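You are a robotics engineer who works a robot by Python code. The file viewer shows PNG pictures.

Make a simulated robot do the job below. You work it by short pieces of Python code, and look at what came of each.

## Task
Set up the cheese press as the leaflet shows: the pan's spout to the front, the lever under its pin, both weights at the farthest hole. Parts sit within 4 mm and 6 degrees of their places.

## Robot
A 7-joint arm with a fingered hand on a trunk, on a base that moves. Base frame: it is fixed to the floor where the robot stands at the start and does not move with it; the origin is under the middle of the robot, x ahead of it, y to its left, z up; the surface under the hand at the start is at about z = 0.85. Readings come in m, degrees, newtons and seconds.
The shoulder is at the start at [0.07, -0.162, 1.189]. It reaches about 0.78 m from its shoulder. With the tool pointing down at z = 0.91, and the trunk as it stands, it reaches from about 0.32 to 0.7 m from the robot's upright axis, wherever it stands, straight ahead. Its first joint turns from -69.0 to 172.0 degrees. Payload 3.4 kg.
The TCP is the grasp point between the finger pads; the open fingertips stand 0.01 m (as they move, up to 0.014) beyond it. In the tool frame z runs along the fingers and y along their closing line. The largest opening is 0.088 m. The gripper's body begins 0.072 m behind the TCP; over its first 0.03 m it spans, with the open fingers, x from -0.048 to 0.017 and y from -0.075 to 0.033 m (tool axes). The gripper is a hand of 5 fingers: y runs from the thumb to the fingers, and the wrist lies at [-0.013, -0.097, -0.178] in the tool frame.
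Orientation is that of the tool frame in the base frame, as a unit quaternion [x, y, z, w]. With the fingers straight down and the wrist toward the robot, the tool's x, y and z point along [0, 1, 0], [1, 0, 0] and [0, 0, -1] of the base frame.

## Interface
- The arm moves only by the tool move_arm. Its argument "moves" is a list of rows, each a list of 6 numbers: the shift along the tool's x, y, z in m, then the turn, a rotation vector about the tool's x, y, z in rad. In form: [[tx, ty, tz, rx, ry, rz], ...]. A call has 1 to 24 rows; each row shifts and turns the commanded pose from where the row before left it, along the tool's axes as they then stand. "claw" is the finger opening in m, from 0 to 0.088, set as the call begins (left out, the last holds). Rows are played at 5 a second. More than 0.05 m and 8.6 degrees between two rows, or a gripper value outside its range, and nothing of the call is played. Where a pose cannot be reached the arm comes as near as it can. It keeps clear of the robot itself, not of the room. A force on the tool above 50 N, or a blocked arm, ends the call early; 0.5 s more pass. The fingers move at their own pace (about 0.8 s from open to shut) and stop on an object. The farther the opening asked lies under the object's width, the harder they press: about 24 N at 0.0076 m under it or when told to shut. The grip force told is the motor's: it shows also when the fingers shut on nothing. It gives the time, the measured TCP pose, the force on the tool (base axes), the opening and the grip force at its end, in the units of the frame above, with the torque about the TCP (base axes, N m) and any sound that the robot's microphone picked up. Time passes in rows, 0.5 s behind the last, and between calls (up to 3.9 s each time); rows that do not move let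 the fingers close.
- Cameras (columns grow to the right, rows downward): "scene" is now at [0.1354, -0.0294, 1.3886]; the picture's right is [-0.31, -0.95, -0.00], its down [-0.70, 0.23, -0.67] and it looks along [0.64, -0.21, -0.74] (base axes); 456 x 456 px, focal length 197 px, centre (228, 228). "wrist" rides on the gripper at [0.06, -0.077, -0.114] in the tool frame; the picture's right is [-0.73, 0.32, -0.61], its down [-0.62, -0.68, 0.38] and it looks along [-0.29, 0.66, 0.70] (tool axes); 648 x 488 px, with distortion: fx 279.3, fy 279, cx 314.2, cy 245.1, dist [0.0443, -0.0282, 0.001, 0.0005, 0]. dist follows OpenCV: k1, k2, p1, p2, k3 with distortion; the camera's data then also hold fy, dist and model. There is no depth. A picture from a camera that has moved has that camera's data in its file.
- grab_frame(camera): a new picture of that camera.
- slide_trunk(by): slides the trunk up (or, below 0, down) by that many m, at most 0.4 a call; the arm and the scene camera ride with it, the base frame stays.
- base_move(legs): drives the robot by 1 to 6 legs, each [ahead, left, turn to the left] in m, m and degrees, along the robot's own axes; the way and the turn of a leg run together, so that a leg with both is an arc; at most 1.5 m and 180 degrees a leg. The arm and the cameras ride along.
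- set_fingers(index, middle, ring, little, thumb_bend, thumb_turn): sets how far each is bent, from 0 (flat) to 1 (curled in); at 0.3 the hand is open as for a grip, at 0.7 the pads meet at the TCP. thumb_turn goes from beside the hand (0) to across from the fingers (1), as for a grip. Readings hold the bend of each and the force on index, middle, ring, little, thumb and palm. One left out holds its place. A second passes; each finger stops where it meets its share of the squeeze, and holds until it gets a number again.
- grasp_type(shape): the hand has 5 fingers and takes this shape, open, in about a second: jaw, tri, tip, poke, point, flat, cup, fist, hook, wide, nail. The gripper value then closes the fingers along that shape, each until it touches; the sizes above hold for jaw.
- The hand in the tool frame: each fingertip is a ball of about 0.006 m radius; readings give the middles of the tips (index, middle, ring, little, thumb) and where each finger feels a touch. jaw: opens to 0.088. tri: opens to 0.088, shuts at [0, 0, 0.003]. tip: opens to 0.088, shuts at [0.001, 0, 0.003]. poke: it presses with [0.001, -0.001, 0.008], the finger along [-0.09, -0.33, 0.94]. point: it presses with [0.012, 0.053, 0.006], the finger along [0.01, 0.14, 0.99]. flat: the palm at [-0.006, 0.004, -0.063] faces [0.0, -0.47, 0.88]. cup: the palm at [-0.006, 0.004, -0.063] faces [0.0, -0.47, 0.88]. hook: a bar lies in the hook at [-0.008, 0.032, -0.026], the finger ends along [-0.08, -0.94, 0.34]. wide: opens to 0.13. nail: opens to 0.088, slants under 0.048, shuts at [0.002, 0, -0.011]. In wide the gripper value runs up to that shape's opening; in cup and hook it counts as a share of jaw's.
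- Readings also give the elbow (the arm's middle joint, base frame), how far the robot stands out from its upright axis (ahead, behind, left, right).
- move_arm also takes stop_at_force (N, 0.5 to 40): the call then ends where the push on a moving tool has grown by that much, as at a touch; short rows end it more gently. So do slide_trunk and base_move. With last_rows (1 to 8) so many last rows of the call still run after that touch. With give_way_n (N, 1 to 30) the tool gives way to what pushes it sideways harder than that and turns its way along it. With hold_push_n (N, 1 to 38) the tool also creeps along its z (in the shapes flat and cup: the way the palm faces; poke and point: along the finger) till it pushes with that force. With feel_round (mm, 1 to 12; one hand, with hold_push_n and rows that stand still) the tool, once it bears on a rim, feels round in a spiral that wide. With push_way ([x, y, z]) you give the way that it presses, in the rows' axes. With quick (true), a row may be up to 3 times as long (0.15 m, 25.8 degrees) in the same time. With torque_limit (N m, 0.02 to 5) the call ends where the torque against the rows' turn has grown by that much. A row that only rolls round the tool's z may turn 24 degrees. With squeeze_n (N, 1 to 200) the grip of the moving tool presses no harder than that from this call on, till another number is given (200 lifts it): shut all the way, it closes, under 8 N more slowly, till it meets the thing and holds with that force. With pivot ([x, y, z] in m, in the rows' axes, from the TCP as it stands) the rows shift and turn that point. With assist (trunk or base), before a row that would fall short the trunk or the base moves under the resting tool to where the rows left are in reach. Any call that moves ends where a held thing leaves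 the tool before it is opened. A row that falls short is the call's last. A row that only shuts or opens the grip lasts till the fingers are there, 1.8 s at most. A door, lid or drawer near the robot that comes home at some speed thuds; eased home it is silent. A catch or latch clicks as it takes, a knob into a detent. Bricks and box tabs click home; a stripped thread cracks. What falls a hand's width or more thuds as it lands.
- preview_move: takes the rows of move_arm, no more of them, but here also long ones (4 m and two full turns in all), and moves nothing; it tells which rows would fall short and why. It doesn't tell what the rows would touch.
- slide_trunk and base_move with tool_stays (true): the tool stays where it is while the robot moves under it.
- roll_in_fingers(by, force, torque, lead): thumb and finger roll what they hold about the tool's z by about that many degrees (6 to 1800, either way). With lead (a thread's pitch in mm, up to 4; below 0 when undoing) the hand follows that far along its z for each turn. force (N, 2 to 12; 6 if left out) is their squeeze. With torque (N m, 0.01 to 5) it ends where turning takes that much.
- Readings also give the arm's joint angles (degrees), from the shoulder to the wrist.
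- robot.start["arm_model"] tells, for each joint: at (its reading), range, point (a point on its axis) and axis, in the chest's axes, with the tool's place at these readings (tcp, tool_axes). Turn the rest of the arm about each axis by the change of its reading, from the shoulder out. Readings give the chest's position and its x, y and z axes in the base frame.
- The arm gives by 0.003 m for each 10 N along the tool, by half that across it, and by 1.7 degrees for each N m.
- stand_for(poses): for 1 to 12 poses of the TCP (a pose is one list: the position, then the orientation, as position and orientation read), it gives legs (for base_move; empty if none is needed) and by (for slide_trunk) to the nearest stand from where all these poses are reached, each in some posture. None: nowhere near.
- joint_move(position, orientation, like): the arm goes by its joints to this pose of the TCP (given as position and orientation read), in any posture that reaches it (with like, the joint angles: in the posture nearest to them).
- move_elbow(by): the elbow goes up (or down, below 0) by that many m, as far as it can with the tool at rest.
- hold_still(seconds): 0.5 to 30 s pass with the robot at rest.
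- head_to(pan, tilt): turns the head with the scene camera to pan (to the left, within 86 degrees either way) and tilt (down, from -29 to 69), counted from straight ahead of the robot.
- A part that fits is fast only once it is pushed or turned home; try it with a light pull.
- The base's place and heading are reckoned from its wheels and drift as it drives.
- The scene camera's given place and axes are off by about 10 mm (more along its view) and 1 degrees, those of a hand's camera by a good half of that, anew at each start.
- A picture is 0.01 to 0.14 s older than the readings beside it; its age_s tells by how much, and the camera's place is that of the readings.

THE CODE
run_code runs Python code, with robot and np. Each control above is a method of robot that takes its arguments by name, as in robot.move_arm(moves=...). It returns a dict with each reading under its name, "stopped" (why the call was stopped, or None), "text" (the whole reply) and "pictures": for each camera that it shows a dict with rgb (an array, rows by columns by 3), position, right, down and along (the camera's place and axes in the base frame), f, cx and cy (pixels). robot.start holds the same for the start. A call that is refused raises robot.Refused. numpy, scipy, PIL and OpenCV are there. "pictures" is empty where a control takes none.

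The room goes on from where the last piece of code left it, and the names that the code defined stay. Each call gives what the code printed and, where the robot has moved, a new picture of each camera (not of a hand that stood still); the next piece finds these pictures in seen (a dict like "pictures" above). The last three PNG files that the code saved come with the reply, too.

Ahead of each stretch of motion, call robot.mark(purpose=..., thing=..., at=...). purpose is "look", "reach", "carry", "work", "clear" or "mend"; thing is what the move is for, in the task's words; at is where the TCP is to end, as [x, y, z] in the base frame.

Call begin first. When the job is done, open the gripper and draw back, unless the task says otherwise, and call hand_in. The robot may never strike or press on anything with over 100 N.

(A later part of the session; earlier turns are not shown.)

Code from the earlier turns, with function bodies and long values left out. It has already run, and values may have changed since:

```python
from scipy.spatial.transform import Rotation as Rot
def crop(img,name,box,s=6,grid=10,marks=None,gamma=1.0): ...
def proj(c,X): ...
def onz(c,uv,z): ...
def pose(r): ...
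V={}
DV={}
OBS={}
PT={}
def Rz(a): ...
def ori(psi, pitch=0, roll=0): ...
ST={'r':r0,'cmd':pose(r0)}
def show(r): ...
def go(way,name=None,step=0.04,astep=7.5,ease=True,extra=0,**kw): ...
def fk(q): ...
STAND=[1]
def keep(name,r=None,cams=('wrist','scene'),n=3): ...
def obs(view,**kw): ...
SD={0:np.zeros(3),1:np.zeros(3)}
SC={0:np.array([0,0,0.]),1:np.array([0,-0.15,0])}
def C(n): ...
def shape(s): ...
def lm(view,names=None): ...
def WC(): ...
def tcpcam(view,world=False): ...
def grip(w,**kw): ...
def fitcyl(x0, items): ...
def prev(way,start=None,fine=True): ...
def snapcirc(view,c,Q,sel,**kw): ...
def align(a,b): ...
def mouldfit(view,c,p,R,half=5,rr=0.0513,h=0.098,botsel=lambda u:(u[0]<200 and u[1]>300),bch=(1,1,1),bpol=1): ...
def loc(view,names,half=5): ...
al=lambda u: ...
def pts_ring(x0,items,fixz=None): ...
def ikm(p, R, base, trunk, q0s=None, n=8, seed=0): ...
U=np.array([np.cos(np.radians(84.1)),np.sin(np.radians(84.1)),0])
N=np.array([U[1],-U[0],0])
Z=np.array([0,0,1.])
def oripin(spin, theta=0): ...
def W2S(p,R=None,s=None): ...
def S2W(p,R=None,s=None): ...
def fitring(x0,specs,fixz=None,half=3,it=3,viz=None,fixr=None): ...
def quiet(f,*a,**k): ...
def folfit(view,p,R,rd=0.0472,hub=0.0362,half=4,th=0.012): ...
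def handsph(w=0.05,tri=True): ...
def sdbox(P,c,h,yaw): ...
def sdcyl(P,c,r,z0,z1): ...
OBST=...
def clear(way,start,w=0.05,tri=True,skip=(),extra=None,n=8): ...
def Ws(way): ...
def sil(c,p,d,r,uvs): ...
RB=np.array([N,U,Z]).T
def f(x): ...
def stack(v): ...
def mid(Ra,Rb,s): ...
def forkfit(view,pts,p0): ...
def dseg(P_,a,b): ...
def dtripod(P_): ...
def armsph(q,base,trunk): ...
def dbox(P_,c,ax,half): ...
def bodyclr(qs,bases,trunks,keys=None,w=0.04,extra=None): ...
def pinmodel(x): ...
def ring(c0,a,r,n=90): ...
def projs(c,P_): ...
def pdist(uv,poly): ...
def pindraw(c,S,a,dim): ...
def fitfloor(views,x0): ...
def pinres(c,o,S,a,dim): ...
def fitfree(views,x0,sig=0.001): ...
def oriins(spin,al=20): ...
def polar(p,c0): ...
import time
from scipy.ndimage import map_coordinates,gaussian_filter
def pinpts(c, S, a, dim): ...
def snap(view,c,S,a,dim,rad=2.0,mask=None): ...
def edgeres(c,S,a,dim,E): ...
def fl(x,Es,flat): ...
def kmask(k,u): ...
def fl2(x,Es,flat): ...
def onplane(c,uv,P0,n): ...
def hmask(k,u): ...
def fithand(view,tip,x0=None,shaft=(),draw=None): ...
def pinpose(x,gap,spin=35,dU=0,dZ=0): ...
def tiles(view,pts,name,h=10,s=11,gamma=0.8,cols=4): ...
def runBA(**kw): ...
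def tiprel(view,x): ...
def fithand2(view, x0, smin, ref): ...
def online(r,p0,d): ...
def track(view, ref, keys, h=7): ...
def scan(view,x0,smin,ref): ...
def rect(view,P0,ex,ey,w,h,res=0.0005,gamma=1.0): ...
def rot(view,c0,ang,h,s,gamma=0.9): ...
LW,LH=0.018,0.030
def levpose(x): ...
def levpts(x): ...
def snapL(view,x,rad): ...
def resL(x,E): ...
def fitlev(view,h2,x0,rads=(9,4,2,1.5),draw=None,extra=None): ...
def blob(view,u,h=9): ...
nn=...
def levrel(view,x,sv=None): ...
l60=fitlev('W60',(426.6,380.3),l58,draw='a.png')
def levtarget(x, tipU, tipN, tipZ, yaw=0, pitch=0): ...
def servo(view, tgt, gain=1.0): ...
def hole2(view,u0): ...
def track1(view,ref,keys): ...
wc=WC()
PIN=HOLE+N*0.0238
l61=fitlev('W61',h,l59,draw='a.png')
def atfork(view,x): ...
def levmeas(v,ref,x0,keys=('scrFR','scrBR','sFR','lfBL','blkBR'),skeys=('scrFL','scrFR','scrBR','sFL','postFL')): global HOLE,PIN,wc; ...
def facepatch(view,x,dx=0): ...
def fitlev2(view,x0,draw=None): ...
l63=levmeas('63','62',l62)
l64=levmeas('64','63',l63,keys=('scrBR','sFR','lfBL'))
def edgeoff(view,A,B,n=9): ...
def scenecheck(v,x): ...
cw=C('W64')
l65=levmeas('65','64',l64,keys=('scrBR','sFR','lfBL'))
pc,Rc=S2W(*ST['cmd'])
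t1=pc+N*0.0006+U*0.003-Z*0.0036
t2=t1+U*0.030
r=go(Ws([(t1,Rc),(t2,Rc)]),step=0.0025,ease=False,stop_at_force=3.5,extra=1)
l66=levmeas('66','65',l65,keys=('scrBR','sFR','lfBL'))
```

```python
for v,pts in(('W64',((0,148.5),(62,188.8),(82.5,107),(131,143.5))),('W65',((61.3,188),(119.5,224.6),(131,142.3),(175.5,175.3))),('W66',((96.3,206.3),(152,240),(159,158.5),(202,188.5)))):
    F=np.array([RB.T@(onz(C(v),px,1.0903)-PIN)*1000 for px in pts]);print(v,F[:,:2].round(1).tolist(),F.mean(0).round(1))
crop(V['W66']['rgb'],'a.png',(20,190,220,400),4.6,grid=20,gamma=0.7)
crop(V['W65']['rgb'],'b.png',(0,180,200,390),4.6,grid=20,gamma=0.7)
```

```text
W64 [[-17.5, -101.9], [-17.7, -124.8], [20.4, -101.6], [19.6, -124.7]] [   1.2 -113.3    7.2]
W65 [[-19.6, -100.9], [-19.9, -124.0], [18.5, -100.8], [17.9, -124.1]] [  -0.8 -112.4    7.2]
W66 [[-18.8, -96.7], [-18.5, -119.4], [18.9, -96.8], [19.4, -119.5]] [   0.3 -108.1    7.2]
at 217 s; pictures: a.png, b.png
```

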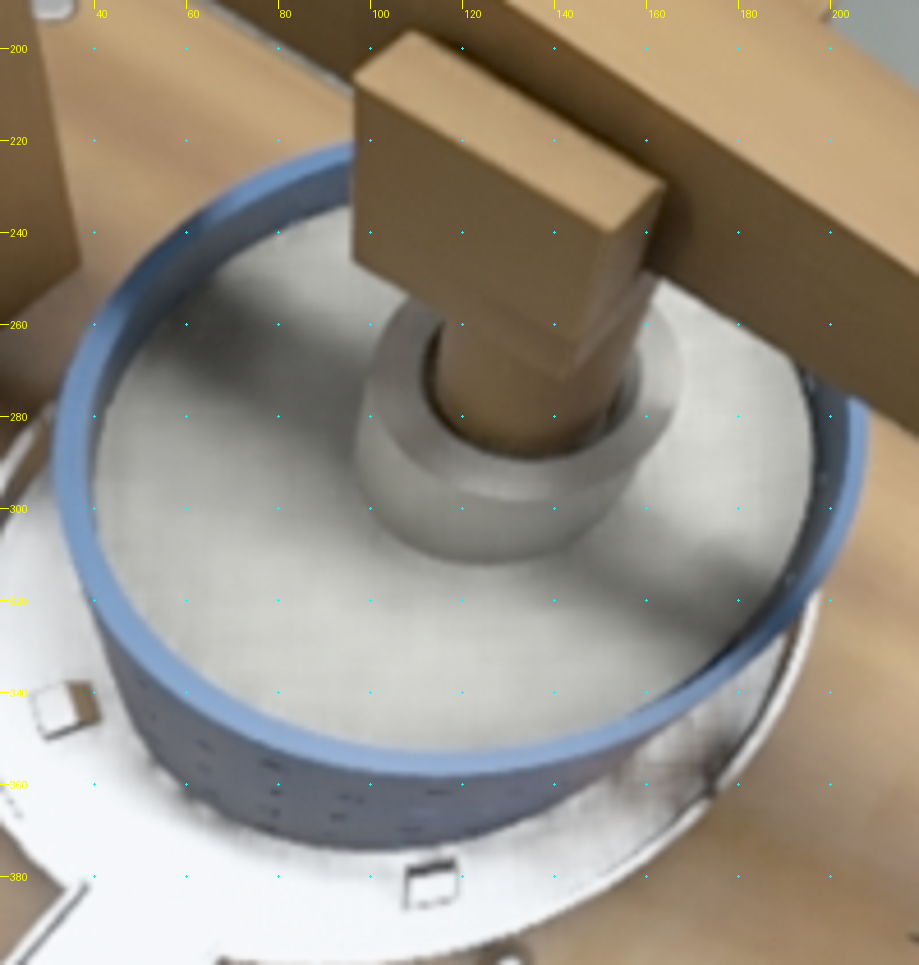

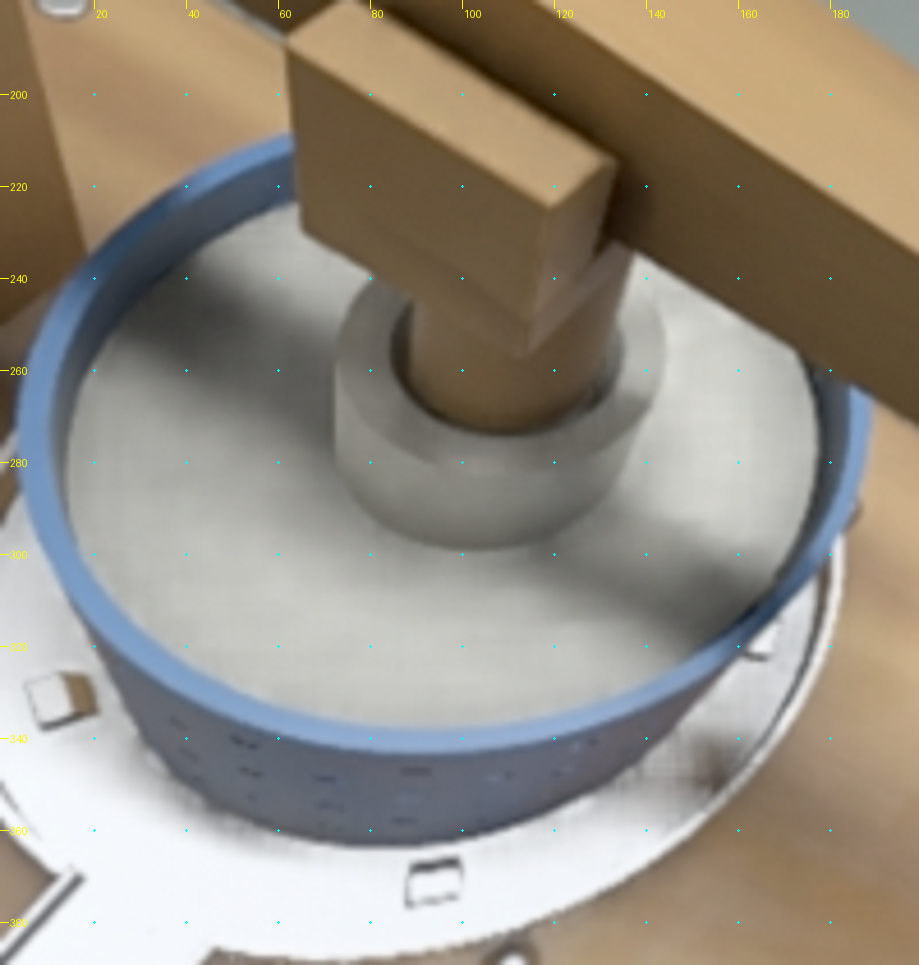

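```python
def about(pose_,pt,axis,deg):
    Q=Rot.from_rotvec(axis*np.radians(deg)).as_matrix();return pt+Q@(pose_[0]-pt),Q@pose_[1]
c0=S2W(*ST['cmd']);t1=about(c0,PIN,N,-1.8);print((t1[0]-c0[0])*1000)
dU=Rot.from_rotvec(N*np.radians(-1.5)).as_matrix()@U;t2=(t1[0]+dU*0.015,t1[1])
r=go(Ws([t1]),step=0.003,astep=1,ease=False)
r=go(Ws([t2]),step=0.002,ease=False,stop_at_force=3.5,extra=1);keep('67')
if r['stopped']: ST['cmd']=W2S(online(r,t1[0],dU),t1[1])
l67=levmeas('67','66',l66,keys=('scrBR','sFR','lfBL'))
crop(V['W67']['rgb'],'a.png',(0,40,260,300),3.8,grid=20,gamma=0.7);crop(V['S67']['rgb'],'b.png',(112,210,192,262),13,grid=5,gamma=0.8)
```

```text
[0.019  0.1838 5.994 ]
t 217.3 p [ 0.4303 -0.122   1.0917] err mm [ 0.3  0.5 -0.3] deg [-0.2 -0.   0.1] F [0.1, -0.1, -2.6] T [-0.04, 0.0, 0.04] w 0.0105 g 16.3 ff [10.1, 6.0, 0.0, 0.0, 16.2, 0.0] stopped None
   q [91.6, 17.0, -125.4, 108.7, -141.2, 70.7, -58.5] elbow [0.3118, -0.3366, 1.4145] chest [-0.0552, -0.1005, 1.4242]
   > touch: [[0.0085, 0.0063, 0.0032], [-0.0085, 0.0066, 0.0031], -, -, [-0.0002, -0.011, 0.0033]]
   > joints allow a turn about the tool's z of: [100.0, -80.0]
t 219.3 p [ 0.4314 -0.114   1.0925] err mm [-0.3 -6.4  0.9] deg [-0.2 -0.   0.1] F [-0.9, -3.7, -1.0] T [0.0, -0.01, -0.02] w 0.0105 g 15.9 ff [10.2, 6.1, 0.0, 0.1, 16.2, 0.0] stopped stopped in row 8: the force on the tool changed by as much as was asked; the commanded pose now lies on the row's line, as far along as the tool got
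   q [91.2, 15.4, -124.7, 107.4, -140.4, 71.2, -58.6] elbow [0.3139, -0.3273, 1.4159] chest [-0.0556, -0.1017, 1.4235]
   > touch: [[0.008, 0.006, 0.0031], [-0.0085, 0.0063, 0.0025], -, -, [-0.0001, -0.011, 0.003]]
   > joints allow a turn about the tool's z of: [100.0, -80.0]
   > stopped in row 8: the force on the tool changed by as much as was asked; the commanded pose now lies on the row's line, as far along as the tool got
{'scrBR': [0.3, -0.1], 'sFR': [-0.2, -0.0], 'lfBL': [-0.0, 0.1]}
W67 o [-2.8 -1.3  5. ] rot deg [ 0.02 -2.42 -2.6 ] match 0.97 78
W67 {'tip': [-0.1, 14.7, -0.7], 'grip': [-0.4, -183.8, 3.9], 'end': [-0.8, -376.7, 8.4]} yaw(+N) 0.09 pitch -1.34 roll 1.45
[array([124. , 235.7]), array([123.4, 240.8]), array([248.7, 216.5]), array([250., 221.])]
at fork [  -0.3 -113.     2.2]
at 219 s; pictures: scene, wrist, a.png, b.png
```

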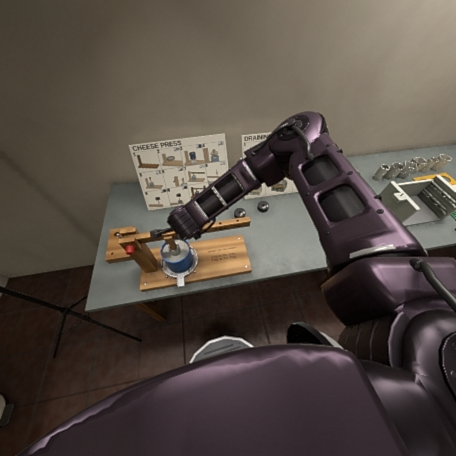

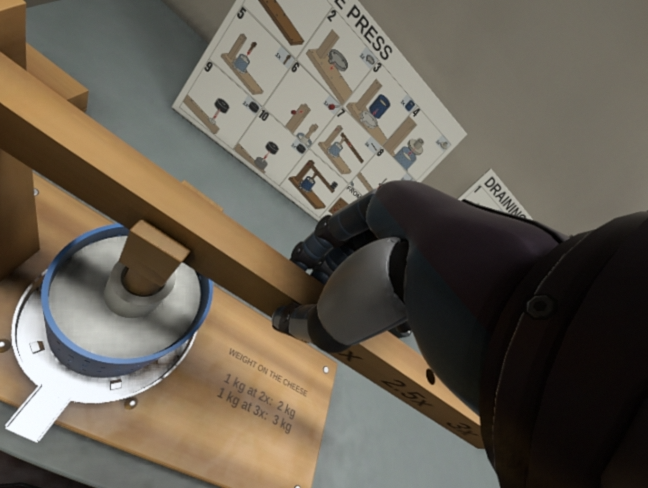

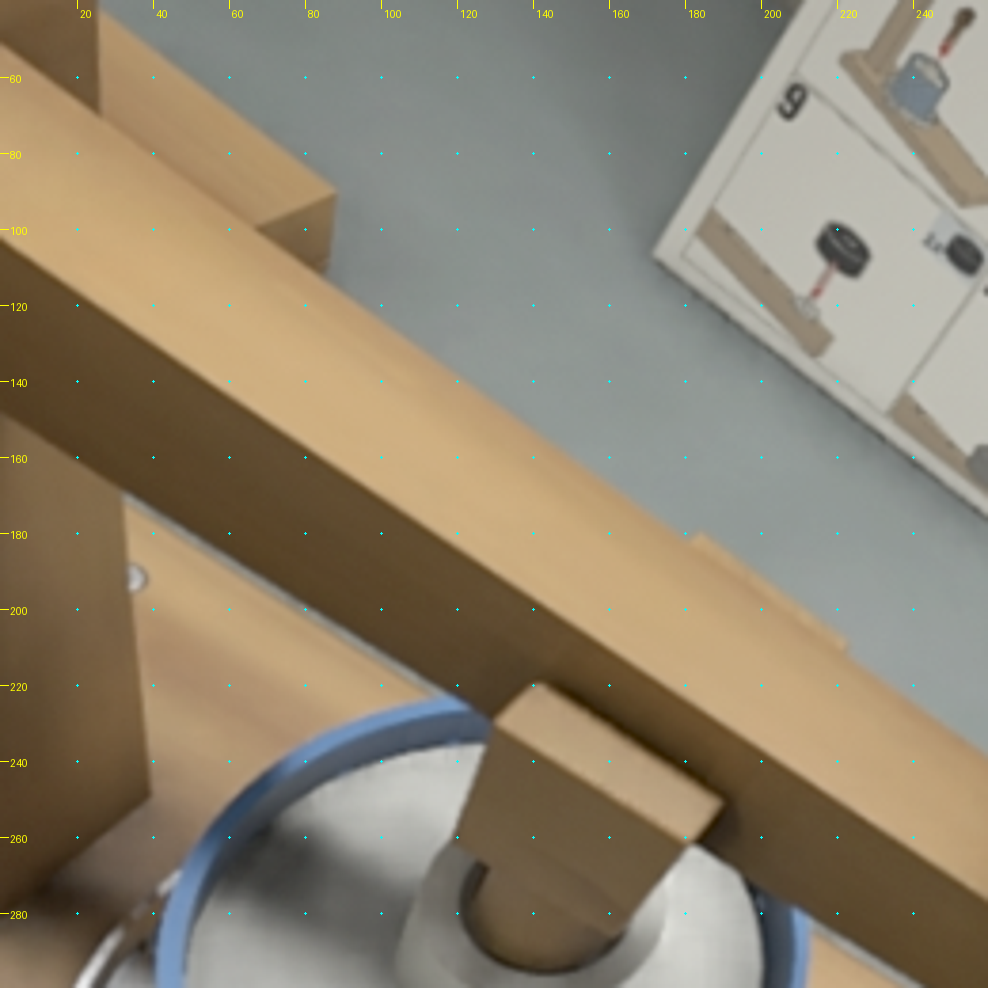

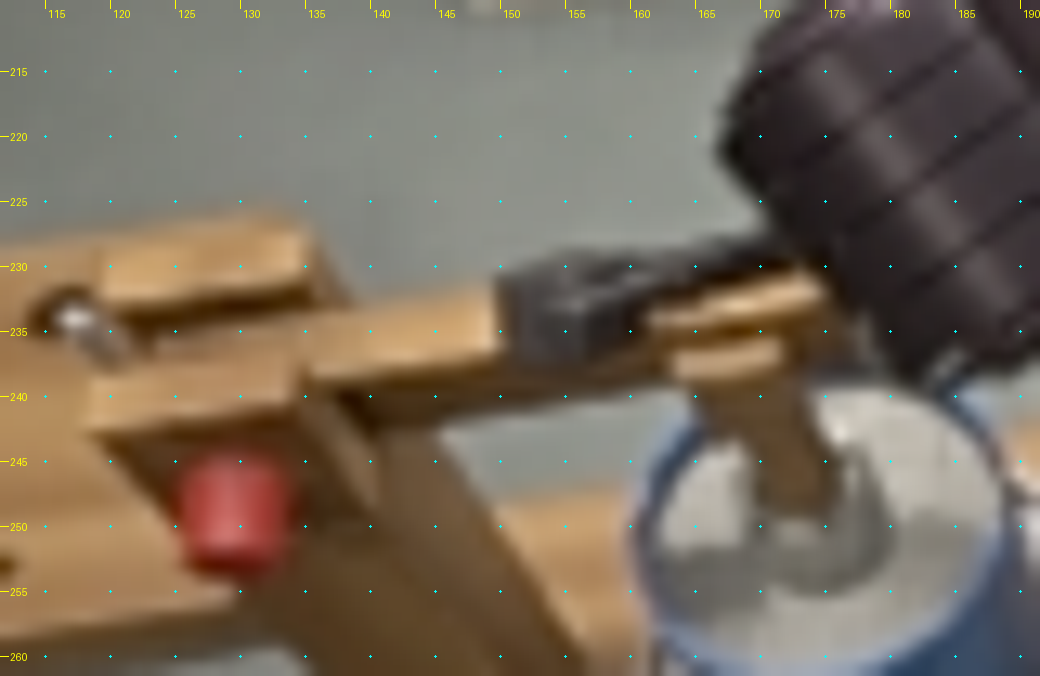

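```python
print([(RB.T@(onz(C('W67'),px,1.0903)-PIN)*1000).round(1) for px in((129.3,229.5),(180,261.5))])
c0=S2W(*ST['cmd']);t1=about(c0,PIN,N,1.15)
r=go(Ws([t1]),step=0.002,astep=0.6,ease=False)
robot.mark(purpose='clear',thing='lever',at=(t1[0]+Z*0.06).tolist())
r=grip(0.04);keep('68')
l68=levmeas('68','67',l67,keys=('scrBR','sFR','lfBL'))
crop(V['W68']['rgb'],'a.png',(0,0,500,488),2,grid=0,gamma=0.8,marks=[proj(wc,m[1]) for m in levpts(l68)])
```

```text
[array([ -19.2, -101.1,    7.2]), array([ -19.3, -124. ,    7.2])]
t 219.9 p [ 0.432  -0.114   1.0896] err mm [1.1 0.1 1.5] deg [-0.2 -0.3  0.2] F [-0.3, -3.2, -1.0] T [-0.04, 0.0, 0.03] w 0.0105 g 16.3 ff [10.2, 6.2, 0.1, 0.1, 16.1, 0.1] stopped None
   q [90.6, 16.1, -124.8, 107.6, -141.8, 70.4, -57.8] elbow [0.3113, -0.333, 1.4101] chest [-0.0556, -0.1016, 1.4235]
   > touch: [[0.008, 0.0065, 0.0031], [-0.0075, 0.0073, 0.0031], -, -, [0.0001, -0.0115, 0.003]]
   > joints allow a turn about the tool's z of: [100.0, -80.0]
t 221.4 p [ 0.4314 -0.1128  1.0886] err mm [0.5 1.3 0.5] deg [-0.  -0.3  0.2] F [-0.3, -0.1, -0.1] T [0.0, 0.0, 0.03] w 0.0392 g 0.0 ff [0.1, 0.0, 0.0, 0.0, 0.0, 0.0] stopped None
   q [90.5, 16.1, -124.8, 107.5, -141.9, 70.4, -57.7] elbow [0.3133, -0.3289, 1.4098] chest [-0.0552, -0.1008, 1.4237]
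   > mean force: [-0.08, -0.6, -0.58]
   > joints allow a turn about the tool's z of: [100.0, -80.0]
   tips [[0.0075, 0.0265, 0.0028], [-0.0078, 0.0263, 0.0023], [-0.0218, -0.006, -0.0466], [-0.03, -0.0069, -0.0516], [-0.0004, -0.0272, 0.0033]] [0.52, 0.52, 0.95, 0.97, 0.53, 1.0]
{'scrBR': [0.1, -0.1], 'sFR': [-0.1, 0.0], 'lfBL': [0.1, 0.0]}
W68 o [-4.6  0.7  6.8] rot deg [ 1.02 -1.61 -3.01] match 0.97 81
W68 {'tip': [0.1, 14.7, 0.5], 'grip': [1.2, -183.8, -1.4], 'end': [2.4, -376.8, -3.2]} yaw(+N) -0.34 pitch 0.54 roll 0.62
[array([124.2, 235.3]), array([123.6, 240.3]), array([248.5, 217.8]), array([249.8, 222.2])]
at fork [   0.8 -113.    -0.7]
at 221 s; pictures: scene, wrist, a.png
```

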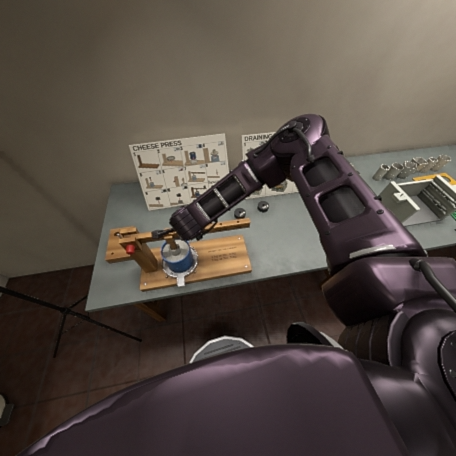

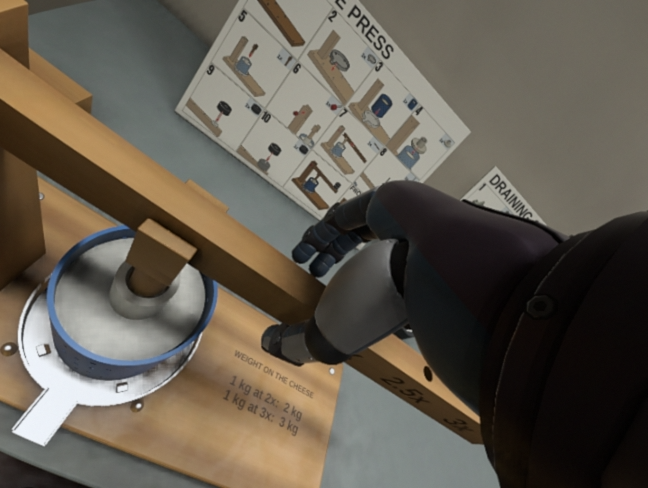

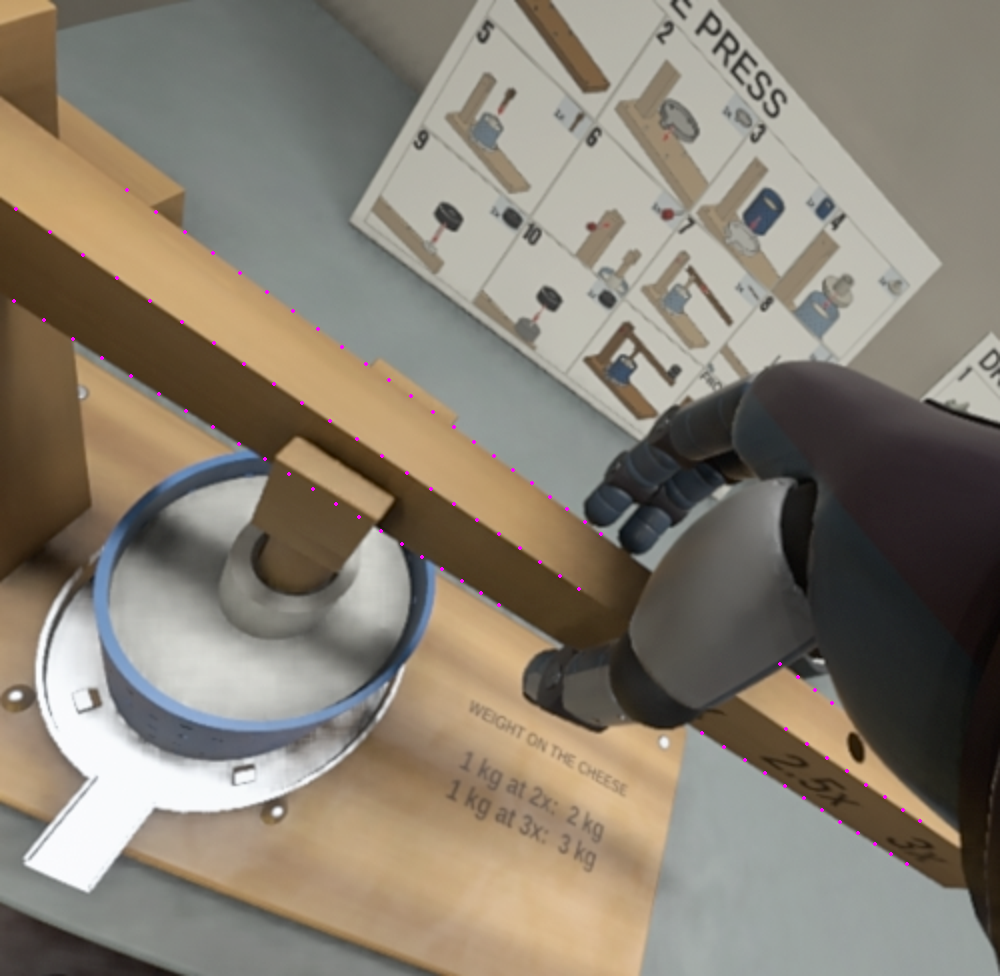

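```python
OBST['lever']=lambda P_:dbox(P_,PIN-U*0.18,RB,np.array([0.009,0.196,0.015]))
PEG=PT['pegtop'].copy();HF=PIN-U*0.3363+N*0.002;HF[2]=1.0955
def best(p,b,trs,psis,QS,chk=None):
    out=[]
    for tr in trs:
        for ps in psis:
            m=ikm(p,ori(ps),b,tr,QS);cl=1
            if chk and m[0]>0:
                d=bodyclr([m[1]],[b],[tr],keys=chk,w=0.03);cl=min([v[0] for v in d.values()]+[0.2])
            out.append((float(min(m[0],30)),round(cl,3),tr,ps))
    out=[o for o in out if o[1]>0.025];return sorted(out,reverse=True)[:2]
QFl=[[95,20,-125,100,-130,65,-80]];QUn=[[95,20,-120,95,60,-60,60]]
t0=time.time()
for b in[(0.0,0.03,0),(0.04,0.0,0),(-0.02,0.08,0),(0.03,0.06,0)]:
  for nm,QS,psis in(('flip',QFl,(-30,0,25,50)),('unfl',QUn,(0,30,60,90))):
    print(b,nm,'peg',best(np.r_[PEG[:2],0.935],b,(0.04,0.12),psis,QS,('post','lever')),'hf',best(HF+Z*0.075,b,(0.04,0.12,0.22),psis,QS),'w2',best(np.array([0.633,-0.48,0.873]),b,(0.0,0.08),(-40,-10) ,QS))
print(time.time()-t0)
```

```text
(0.0, 0.03, 0) flip peg [(-1.3, 1, 0.12, 50), (-2.4, 1, 0.12, -30)] hf [(14.8, 1, 0.22, 0), (11.3, 1, 0.12, 0)] w2 [(-1.9, 1, 0.0, -40), (-8.2, 1, 0.08, -40)]
(0.0, 0.03, 0) unfl peg [(-1.5, 1, 0.04, 90), (-6.2, 1, 0.12, 90)] hf [(28.0, 1, 0.22, 60), (24.8, 1, 0.22, 30)] w2 [(-1.9, 1, 0.0, -40), (-5.1, 1, 0.0, -10)]
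(0.04, 0.0, 0) flip peg [(0.0, 1, 0.04, -30), (-2.1, 1, 0.12, -30)] hf [(11.0, 1, 0.22, 25), (10.1, 1, 0.12, 25)] w2 [(30.0, 1, 0.08, -40), (30.0, 1, 0.0, -40)]
(0.04, 0.0, 0) unfl peg [(-1.0, 1, 0.12, 90)] hf [(24.9, 1, 0.22, 60), (16.3, 1, 0.12, 60)] w2 [(30.0, 1, 0.08, -40), (30.0, 1, 0.0, -10)]
(-0.02, 0.08, 0) flip peg [(-1.7, 1, 0.04, 50), (-3.7, 1, 0.12, 50)] hf [(25.4, 1, 0.22, 0), (15.2, 1, 0.12, 0)] w2 [(-12.4, 1, 0.0, -40), (-18.9, 1, 0.08, -40)]
(-0.02, 0.08, 0) unfl peg [(-2.2, 1, 0.04, 90), (-6.9, 1, 0.12, 90)] hf [(30.0, 1, 0.22, 30), (25.4, 1, 0.22, 0)] w2 [(-12.4, 1, 0.0, -40), (-15.9, 1, 0.0, -10)]
(0.03, 0.06, 0) flip peg [] hf [(17.1, 1, 0.04, 0), (13.0, 1, 0.22, 0)] w2 [(11.7, 1, 0.0, -40), (-6.2, 1, 0.08, -40)]
(0.03, 0.06, 0) unfl peg [] hf [(27.4, 1, 0.22, 60), (23.7, 1, 0.22, 30)] w2 [(12.8, 1, 0.0, -40), (-4.0, 1, 0.0, -10)]
11.934676885604858
at 221 s; pictures: none, as the robot has not moved
```

```python
def full(p,b,tr,ps,QS,chk=('post','lever','knob'),pitch=0):
    m=ikm(p,ori(ps,pitch),b,tr,QS)
    if m[0]<0: return (float(m[0]),)
    d=bodyclr([m[1]],[b],[tr],keys=chk,w=0.03);k=min(d,key=lambda k:d[k][0]) if d else None
    return (float(m[0]),d[k][0] if k else 1)
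for b in[(0.05,0.1,0),(0.05,0.18,0),(0.05,0.25,0)]:
  for tr in(0.12,0.18):
    print(b,tr,'peg flip',[(ps,full(np.r_[PEG[:2],0.935],b,tr,ps,QFl)) for ps in(-60,-40,-20,0)],'unfl',[(ps,full(np.r_[PEG[:2],0.935],b,tr,ps,QUn)) for ps in(-20,90,120)])
    print('      hf flip',[(ps,full(HF+Z*0.06,b,tr,ps,QFl)[0]) for ps in(-60,-40,-20,0)],'unfl',[(ps,full(HF+Z*0.06,b,tr,ps,QUn)[0]) for ps in(-20,10,40)])
```

```text
(0.05, 0.1, 0) 0.12 peg flip [(-60, (1.3, 0.037)), (-40, (7.7, 0.026)), (-20, (9.5, 0.0)), (0, (20.7, -0.02))] unfl [(-20, (10.4, 0.003)), (90, (32.5, 0.018)), (120, (-2.1,))]
      hf flip [(-60, -18.5), (-40, 7.2), (-20, 9.3), (0, 14.5)] unfl [(-20, 9.3), (10, 18.1), (40, 22.2)]
(0.05, 0.1, 0) 0.18 peg flip [(-60, (0.0, 0.037)), (-40, (8.7, 0.026)), (-20, (15.6, 0.008)), (0, (19.4, -0.014))] unfl [(-20, (12.0, 0.001)), (90, (25.5, 0.01)), (120, (-7.1,))]
      hf flip [(-60, -10.6), (-40, 3.5), (-20, 9.6), (0, 14.8)] unfl [(-20, 9.6), (10, 18.4), (40, 30.9)]
(0.05, 0.18, 0) 0.12 peg flip [(-60, (6.6, 0.054)), (-40, (10.6, 0.038)), (-20, (15.0, 0.013)), (0, (19.9, -0.019))] unfl [(-20, (8.9, 0.004)), (90, (34.5, 0.019)), (120, (4.2, 0.016))]
      hf flip [(-60, 12.5), (-40, 10.4), (-20, 19.1), (0, 1.9)] unfl [(-20, 19.3), (10, 26.6), (40, 15.3)]
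(0.05, 0.18, 0) 0.18 peg flip [(-60, (6.6, 0.06)), (-40, (11.4, 0.037)), (-20, (17.2, 0.015)), (0, (13.5, -0.012))] unfl [(-20, (13.1, 0.005)), (90, (32.7, 0.017)), (120, (-3.8,))]
      hf flip [(-60, 6.7), (-40, 13.4), (-20, 23.5), (0, 3.1)] unfl [(-20, 23.5), (10, 33.9), (40, 25.7)]
(0.05, 0.25, 0) 0.12 peg flip [(-60, (8.9, 0.064)), (-40, (11.8, 0.041)), (-20, (15.8, 0.015)), (0, (16.0, -0.021))] unfl [(-20, (13.1, 0.009)), (90, (32.4, 0.014)), (120, (3.2, 0.017))]
      hf flip [(-60, 11.0), (-40, 14.7), (-20, 16.4), (0, -8.2)] unfl [(-20, 22.9), (10, 23.1), (40, 7.3)]
(0.05, 0.25, 0) 0.18 peg flip [(-60, (9.3, 0.065)), (-40, (13.1, 0.037)), (-20, (17.9, 0.019)), (0, (9.8, -0.012))] unfl [(-20, (14.5, 0.007)), (90, (28.8, 0.012)), (120, (-2.9,))]
      hf flip [(-60, 10.1), (-40, 21.0), (-20, 19.6), (0, -6.7)] unfl [(-20, 31.4), (10, 32.1), (40, 16.8)]
at 221 s; pictures: none, as the robot has not moved
```

```python
for b in[(0.05,0.2,0),(0.07,0.22,0),(0.06,0.26,0)]:
  for tr in(0.15,0.19,0.235):
    print(b,tr,[(ps,full(np.r_[PEG[:2],0.935],b,tr,ps,QFl)) for ps in(-50,-40,-30)],'hf',[(ps,full(HF+Z*0.05,b,tr,ps,QFl)[0],full(HF+Z*0.11,b,tr,ps,QFl)[0]) for ps in(-40,-30,-20)])
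for nm,v in(('a.png','W31'),('b.png','W32'),('c.png','W29')):
    u=proj(C(v),PEG-Z*0.035).astype(int);print(v,u);crop(V[v]['rgb'],nm,(u[0]-60,u[1]-45,u[0]+60,u[1]+45),7,grid=10,gamma=0.8,marks=[proj(C(v),PEG)])
```

```text
(0.05, 0.2, 0) 0.15 [(-50, (9.4, 0.051)), (-40, (11.4, 0.04)), (-30, (13.5, 0.03))] hf [(-40, 14.0, 11.5), (-30, 21.2, 14.2), (-20, 23.3, 17.4)]
(0.05, 0.2, 0) 0.19 [(-50, (9.9, 0.049)), (-40, (12.3, 0.042)), (-30, (15.0, 0.029))] hf [(-40, 21.5, 13.1), (-30, 25.2, 18.6), (-20, 28.2, 25.8)]
(0.05, 0.2, 0) 0.235 [(-50, (12.0, 0.053)), (-40, (14.9, 0.042)), (-30, (18.4, 0.029))] hf [(-40, 25.0, 19.7), (-30, 28.3, 22.8), (-20, 30.8, 27.7)]
(0.07, 0.22, 0) 0.15 [(-50, (9.5, 0.056)), (-40, (10.9, 0.043)), (-30, (12.5, 0.03))] hf [(-40, 18.3, 17.0), (-30, 23.6, 17.1), (-20, 23.3, 18.6)]
(0.07, 0.22, 0) 0.19 [(-50, (9.8, 0.053)), (-40, (11.5, 0.043)), (-30, (13.6, 0.031))] hf [(-40, 20.3, 16.3), (-30, 26.8, 20.4), (-20, 28.8, 24.0)]
(0.07, 0.22, 0) 0.235 [(-50, (11.2, 0.059)), (-40, (13.5, 0.045)), (-30, (16.5, 0.033))] hf [(-40, 25.9, 17.3), (-30, 29.4, 23.8), (-20, 32.1, 26.1)]
(0.06, 0.26, 0) 0.15 [(-50, (10.4, 0.056)), (-40, (11.8, 0.043)), (-30, (13.6, 0.029))] hf [(-40, 17.1, 13.6), (-30, 28.7, 16.0), (-20, 13.5, 12.1)]
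(0.06, 0.26, 0) 0.19 [(-50, (11.1, 0.054)), (-40, (12.9, 0.044)), (-30, (15.4, 0.032))] hf [(-40, 24.2, 19.9), (-30, 33.9, 23.8), (-20, 17.5, 13.7)]
(0.06, 0.26, 0) 0.235 [(-50, (13.0, 0.059)), (-40, (15.7, 0.044)), (-30, (18.2, 0.037))] hf [(-40, 32.5, 27.3), (-30, 39.4, 28.0), (-20, 22.6, 19.5)]
W31 [ 80 138]
W32 [323 281]
W29 [ 78 111]
at 221 s; pictures: a.png, b.png, c.png
```

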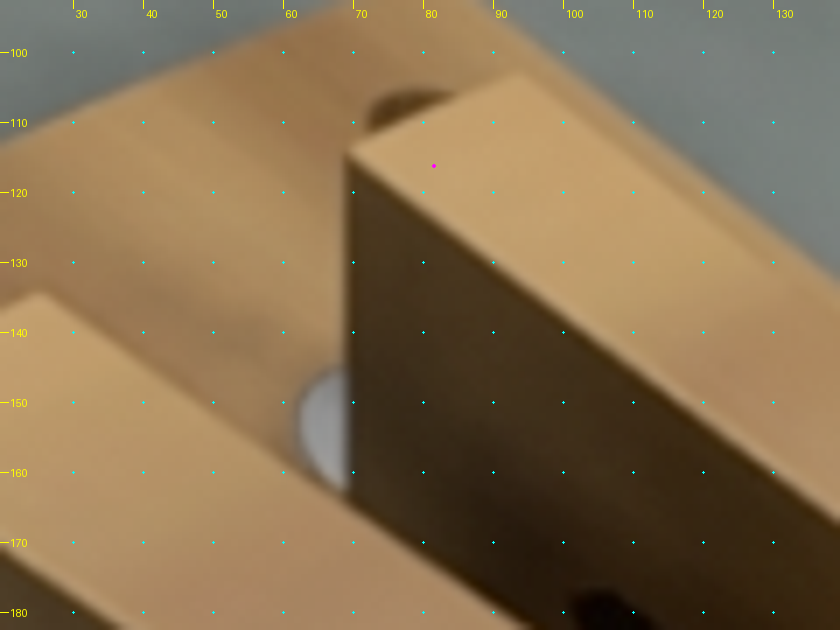

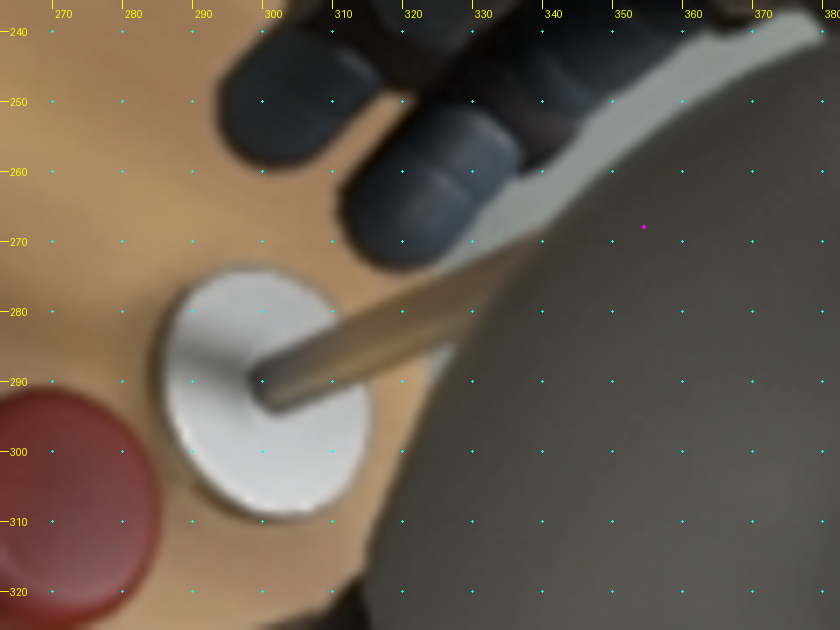

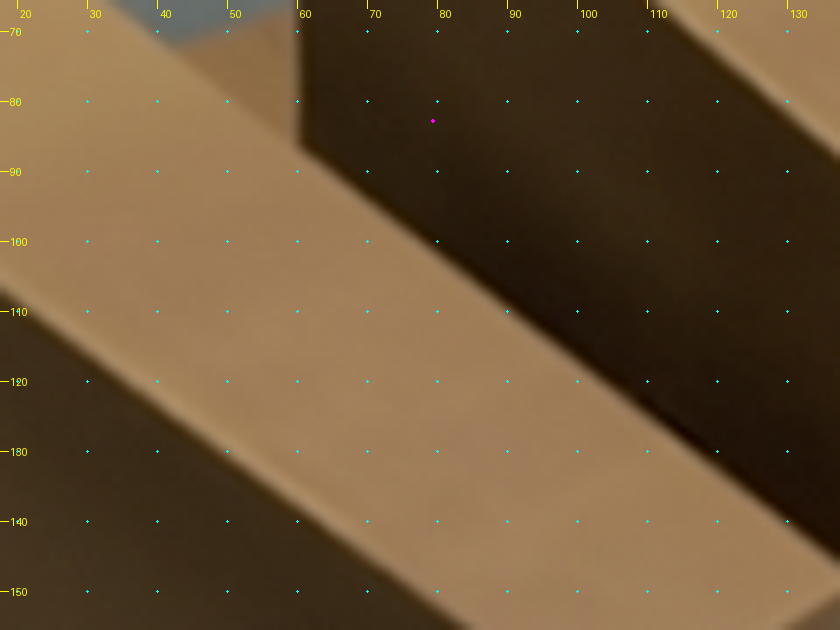

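```python
pc,Rc=S2W(*ST['cmd']);bx=S2W([-0.0527,-0.1009,0])
t1=(pc+Z*0.04,Rc);t2=(np.array([bx[0]+0.53,bx[1]-0.055,1.165]),ori(-34))
robot.mark(purpose='clear',thing='lever',at=t2[0].tolist())
prev(Ws([t1,t2]));r=go(Ws([t1,t2]),step=0.03)
robot.mark(purpose='reach',thing='peg',at=[PEG[0],PEG[1],0.935])
r=shape('tip')
qn=np.array(r['joint angles']);bs=[(bx[0]+(0.05-bx[0])*s,bx[1]+(0.23-bx[1])*s,-0.3) for s in np.linspace(0,1,20)];cl=bodyclr([qn]*20,bs,[0.235]*20,w=0.088);print(cl)
if min(v[0] for v in cl.values())>0.03:
    d=Rz(0.3)@np.r_[0.05-bx[0],0.23-bx[1],0]
    r=robot.base_move(legs=[[round(d[0],3),round(d[1],3),0]]);ST['r']=r;ST['cmd']=pose(r);show(r);print(r['robot x, y, heading'])
    STAND[0]=8;SD[8]=SD[7].copy();SC[8]=SC[7].copy();keep('69')
    crop(V['W69']['rgb'],'a.png',(0,0,648,488),1.6,grid=40,gamma=0.8,marks=lm('W69',nn+['blkBL']))
    crop(V['S69']['rgb'],'b.png',(160,190,380,330),4.7,grid=10,gamma=0.8,marks=lm('S69',nn+['blkBL']))
```

```text
5 rows: every row is in reach
t 223.0 p [ 0.4774 -0.1598  1.1656] err mm [0.7 1.6 0.6] deg [0.1 0.1 0. ] F [0.0, -1.1, 0.6] T [0.02, -0.04, 0.01] w 0.0391 g 0.1 ff [0.0, 0.1, 0.0, 0.0, 0.1, 0.0] stopped None
   q [105.5, 13.4, -127.8, 99.0, -114.0, 73.1, -53.2] elbow [0.3086, -0.3202, 1.4891] chest [-0.055, -0.1006, 1.4239]
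   > joints allow a turn about the tool's z of: [60.0, -70.0]
t 223.9 p [ 0.4772 -0.1599  1.1654] err mm [0.5 1.5 0.4] deg [-0.1 -0.1  0. ] F [0.3, 1.0, -0.3] T [-0.02, -0.01, -0.01] w 0.0828 g 0.1 ff [0.0, 0.0, 0.1, 0.0, 0.0, 0.0] stopped None
   q [105.4, 13.3, -127.8, 99.1, -114.2, 73.2, -53.2] elbow [0.3086, -0.3202, 1.4891] chest [-0.055, -0.1008, 1.4238]
[[0.0008, 0.0495, 0.0026], [-0.0077, -0.0024, -0.0379], [-0.0207, -0.0058, -0.0452], [-0.03, -0.0069, -0.0516], [-0.0005, -0.0503, 0.0009]]
{'post': (0.044, 10, 38), 'mould': (0.17, 2, 38), 'pusher': (0.063, 4, 38), 'leaflet': (0.163, 17, 18), 'knob': (0.085, 10, 38), 'lever': (0.056, 0, 38)}
t 226.7 p [0.5821 0.172  1.1667] err mm [0. 0. 0.] deg [0. 0. 0.] F [0.1, 0.0, 0.2] T [0.0, 0.0, 0.02] w 0.086 g 0.1 ff [0.0, 0.0, 0.0, 0.1, 0.0, 0.0] stopped None
   q [105.5, 13.4, -127.8, 99.1, -114.1, 73.2, -53.3] elbow [0.4104, 0.0128, 1.4876] chest [0.0503, 0.2321, 1.4235]
[0.0494, 0.2315, -1.4]
at 227 s; pictures: scene, wrist, a.png, b.png
```

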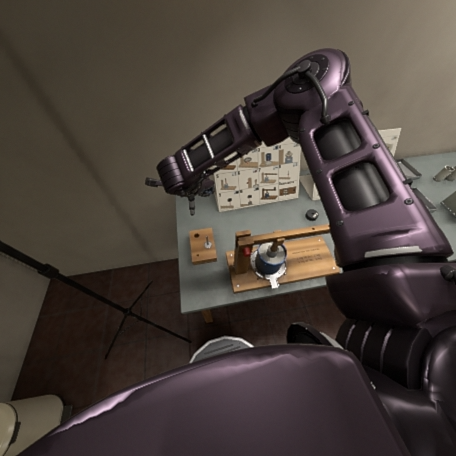

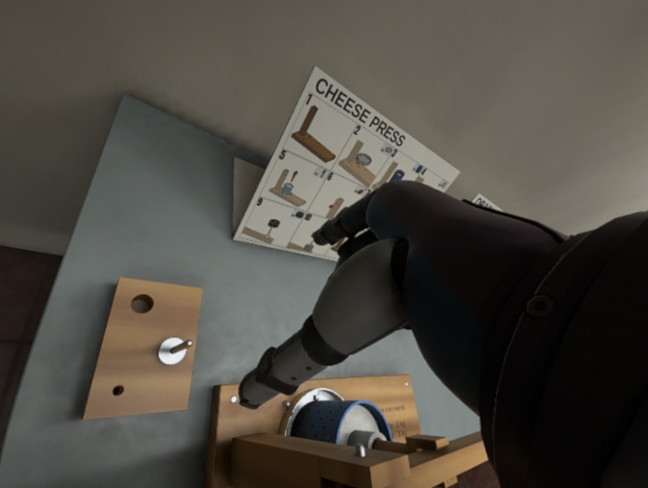

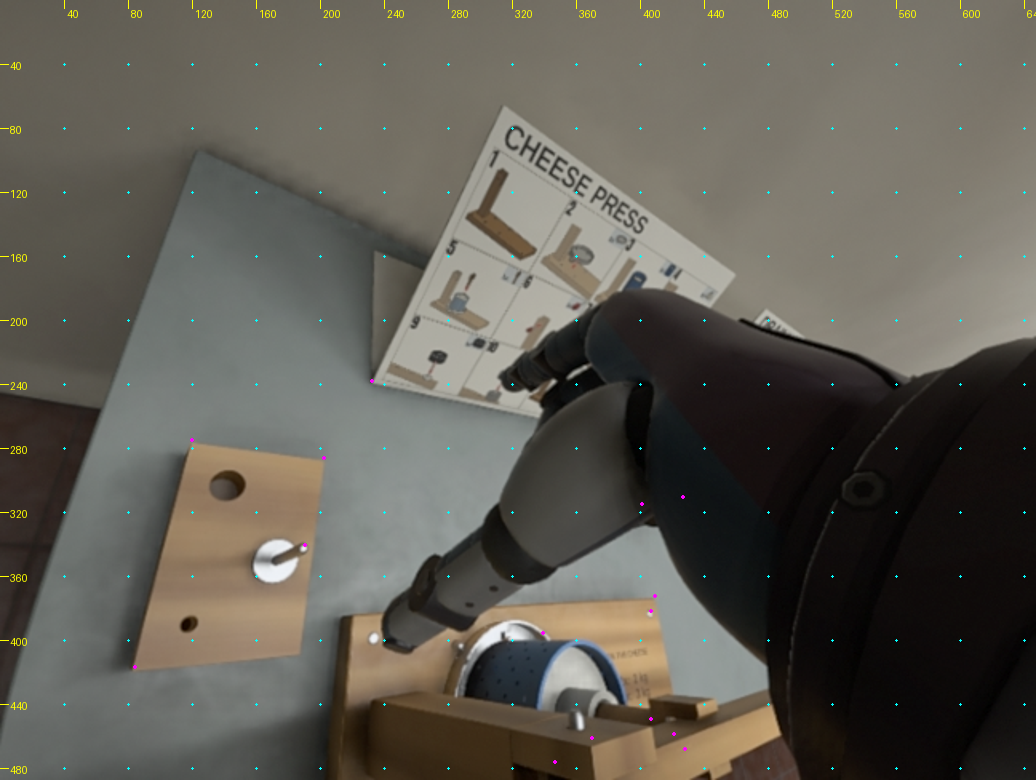

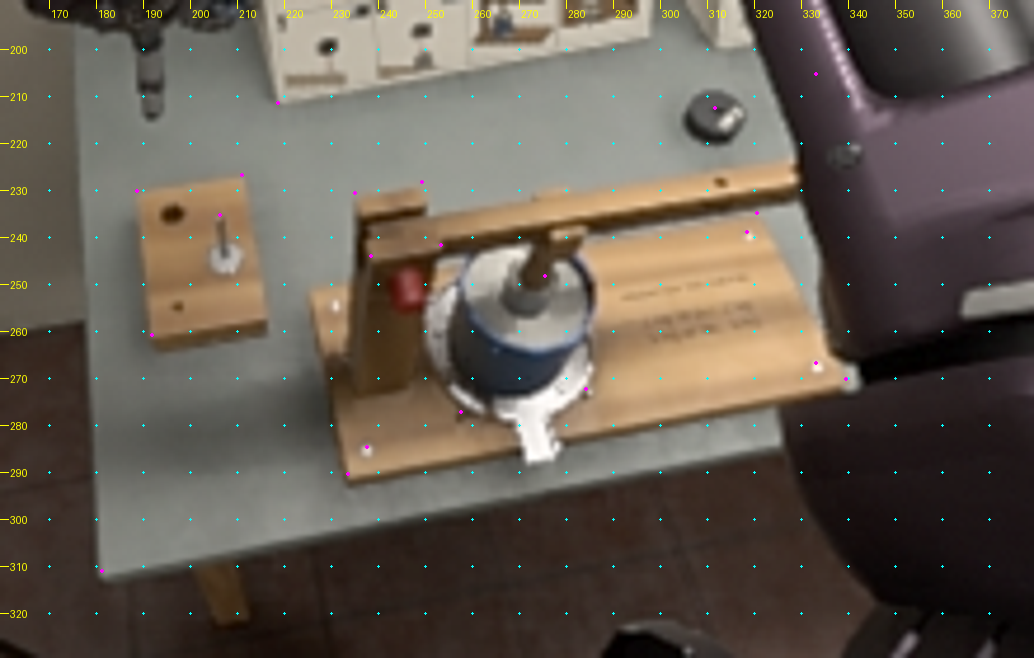

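```python
pw=dict(blkBL=(119.5,277),blkBR=(202.6,287.5),blkFL=(83,418.5),scrBL=(233.7,399),scrBR=(406.3,383),lfBL=(232,239.3),pegtop=(189.3,342.3),postBL=(370,465.5));tiles('W69',pw,'a.png',h=9,s=12)
crop(V['W69']['rgb'],'b.png',(150,325,205,372),17,grid=5,gamma=0.9)
```

```text
at 227 s; pictures: a.png, b.png
```

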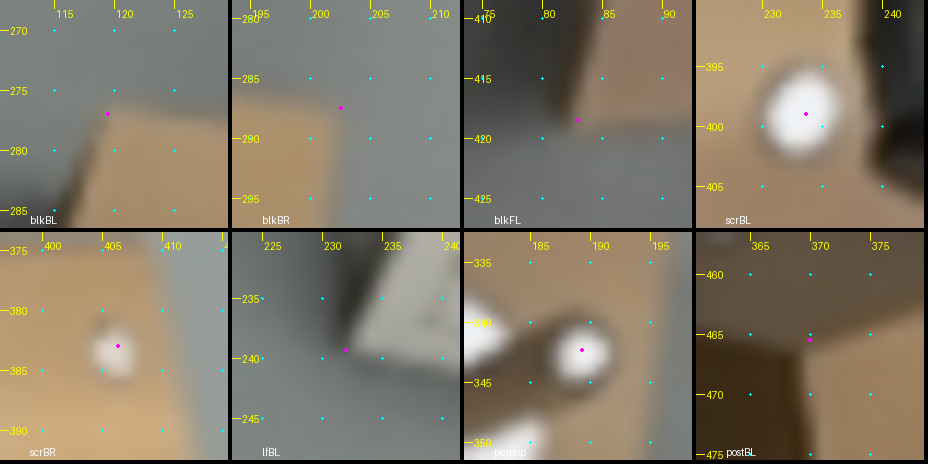

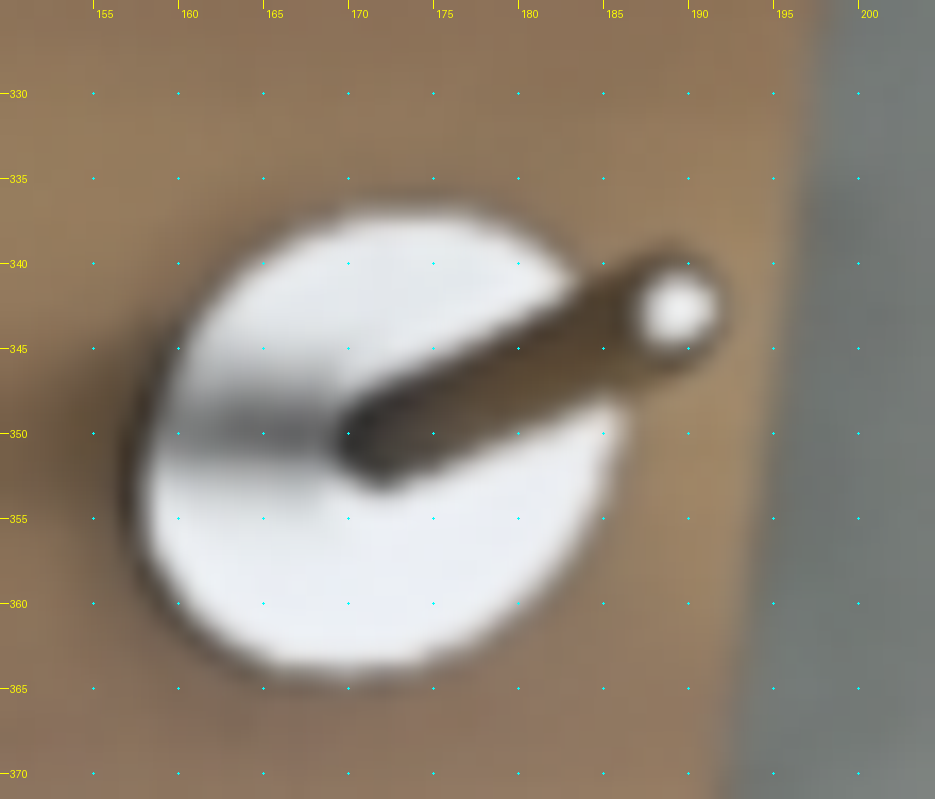

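```python
obs('W69',blkBL=(119.3,276.3),blkBR=(202.6,287.4),blkFL=(82.3,419.4),scrBL=(233.3,398.9),scrBR=(405.9,383.6),lfBL=(231.9,239.4),pegtop=(189.4,342.6),postBL=(369.2,466.4),pegroot=(171.9,350.3))
obs('S69',scrFL=(237.6,285.1),scrFR=(333.4,267.4),scrBR=(319.0,239.8),scrBL=(230.9,254.5),tableFL=(180.8,312.2))
obs('W32',pegroot=(301.2,290.6))
runBA(verbose=False);wc=WC();print(SD[8],DV['W69']*1000)
for v in('W69','S69'): print({k:(proj(C(v),PT[k])-OBS[k][v]).round(1).tolist() for k in OBS if v in OBS[k]})
PEG=PT['pegtop'].copy();print(PEG,PT['pegroot'],PT['blkBL'])
cw=C('W69');z=PT['pegroot'][2];print('flange d',np.linalg.norm(onz(cw,(158.2,354),z)-onz(cw,(186.3,348),z)),np.linalg.norm(onz(cw,(173,336.6),z)-onz(cw,(170.5,364.2),z)),'rod',np.linalg.norm(onz(cw,(171,347.2),z)-onz(cw,(173.3,353.2),z)))
RP=ori(-36);pre=np.r_[PEG[:2],PEG[2]+0.028]
robot.mark(purpose='reach',thing='peg',at=[PEG[0],PEG[1],0.94])
prev(Ws([(pre,RP),(np.r_[PEG[:2],0.94],RP)]))
r=go(Ws([(pre,RP)]),claw=0.03,squeeze_n=8);keep('70');print(r['fingertips'])
crop(V['W70']['rgb'],'a.png',(200,230,360,390),6,grid=10,gamma=0.7,marks=lm('W70',['pegtop','pegroot']))
```

```text
[ 0.0035 -0.0059  0.0135] [-0.1155  0.0355  0.1034 -0.6378  0.388   0.2939]
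{'postBL': [0.1, -0.1], 'pegtop': [-0.1, 0.3], 'lfBL': [0.1, -0.3], 'scrBR': [0.2, 0.2], 'blkFL': [0.2, -0.3], 'blkBR': [-0.6, 0.3], 'scrBL': [0.3, -0.1], 'blkBL': [-0.2, 0.0], 'pegroot': [-0.1, -0.1]}
{'scrFR': [0.1, 0.3], 'scrBR': [-0.2, -0.1], 'scrFL': [-0.1, 0.3], 'tableFL': [0.3, -0.3], 'scrBL': [-0.1, -0.3]}
[0.5878 0.1655 0.9554] [0.588  0.1665 0.8918] [0.6797 0.229  0.8857]
flange d 0.03143027049741073 0.03166205765606828 rod 0.007779378973601602
6 rows: every row is in reach
t 228.5 p [0.5839 0.1613 0.9808] err mm [-0.6 -2.1 -2.6] deg [-0.1  0.2  0.4] F [0.1, -0.1, -0.1] T [0.02, 0.04, -0.02] w 0.0312 g 0.0 ff [0.0, 0.0, 0.0, 0.1, 0.0, 0.1] stopped None
   q [76.2, 9.6, -127.2, 75.6, -133.8, 67.4, -51.2] elbow [0.4097, 0.0342, 1.3335] chest [0.0505, 0.233, 1.4241]
   > joints allow a turn about the tool's z of: [60.0, -110.0]
[[0.0001, 0.021, 0.0028], [-0.0081, -0.0036, -0.0401], [-0.021, -0.0062, -0.0474], [-0.03, -0.0069, -0.0516], [-0.0003, -0.0221, 0.0032]]
at 228 s; pictures: scene, wrist, a.png
```

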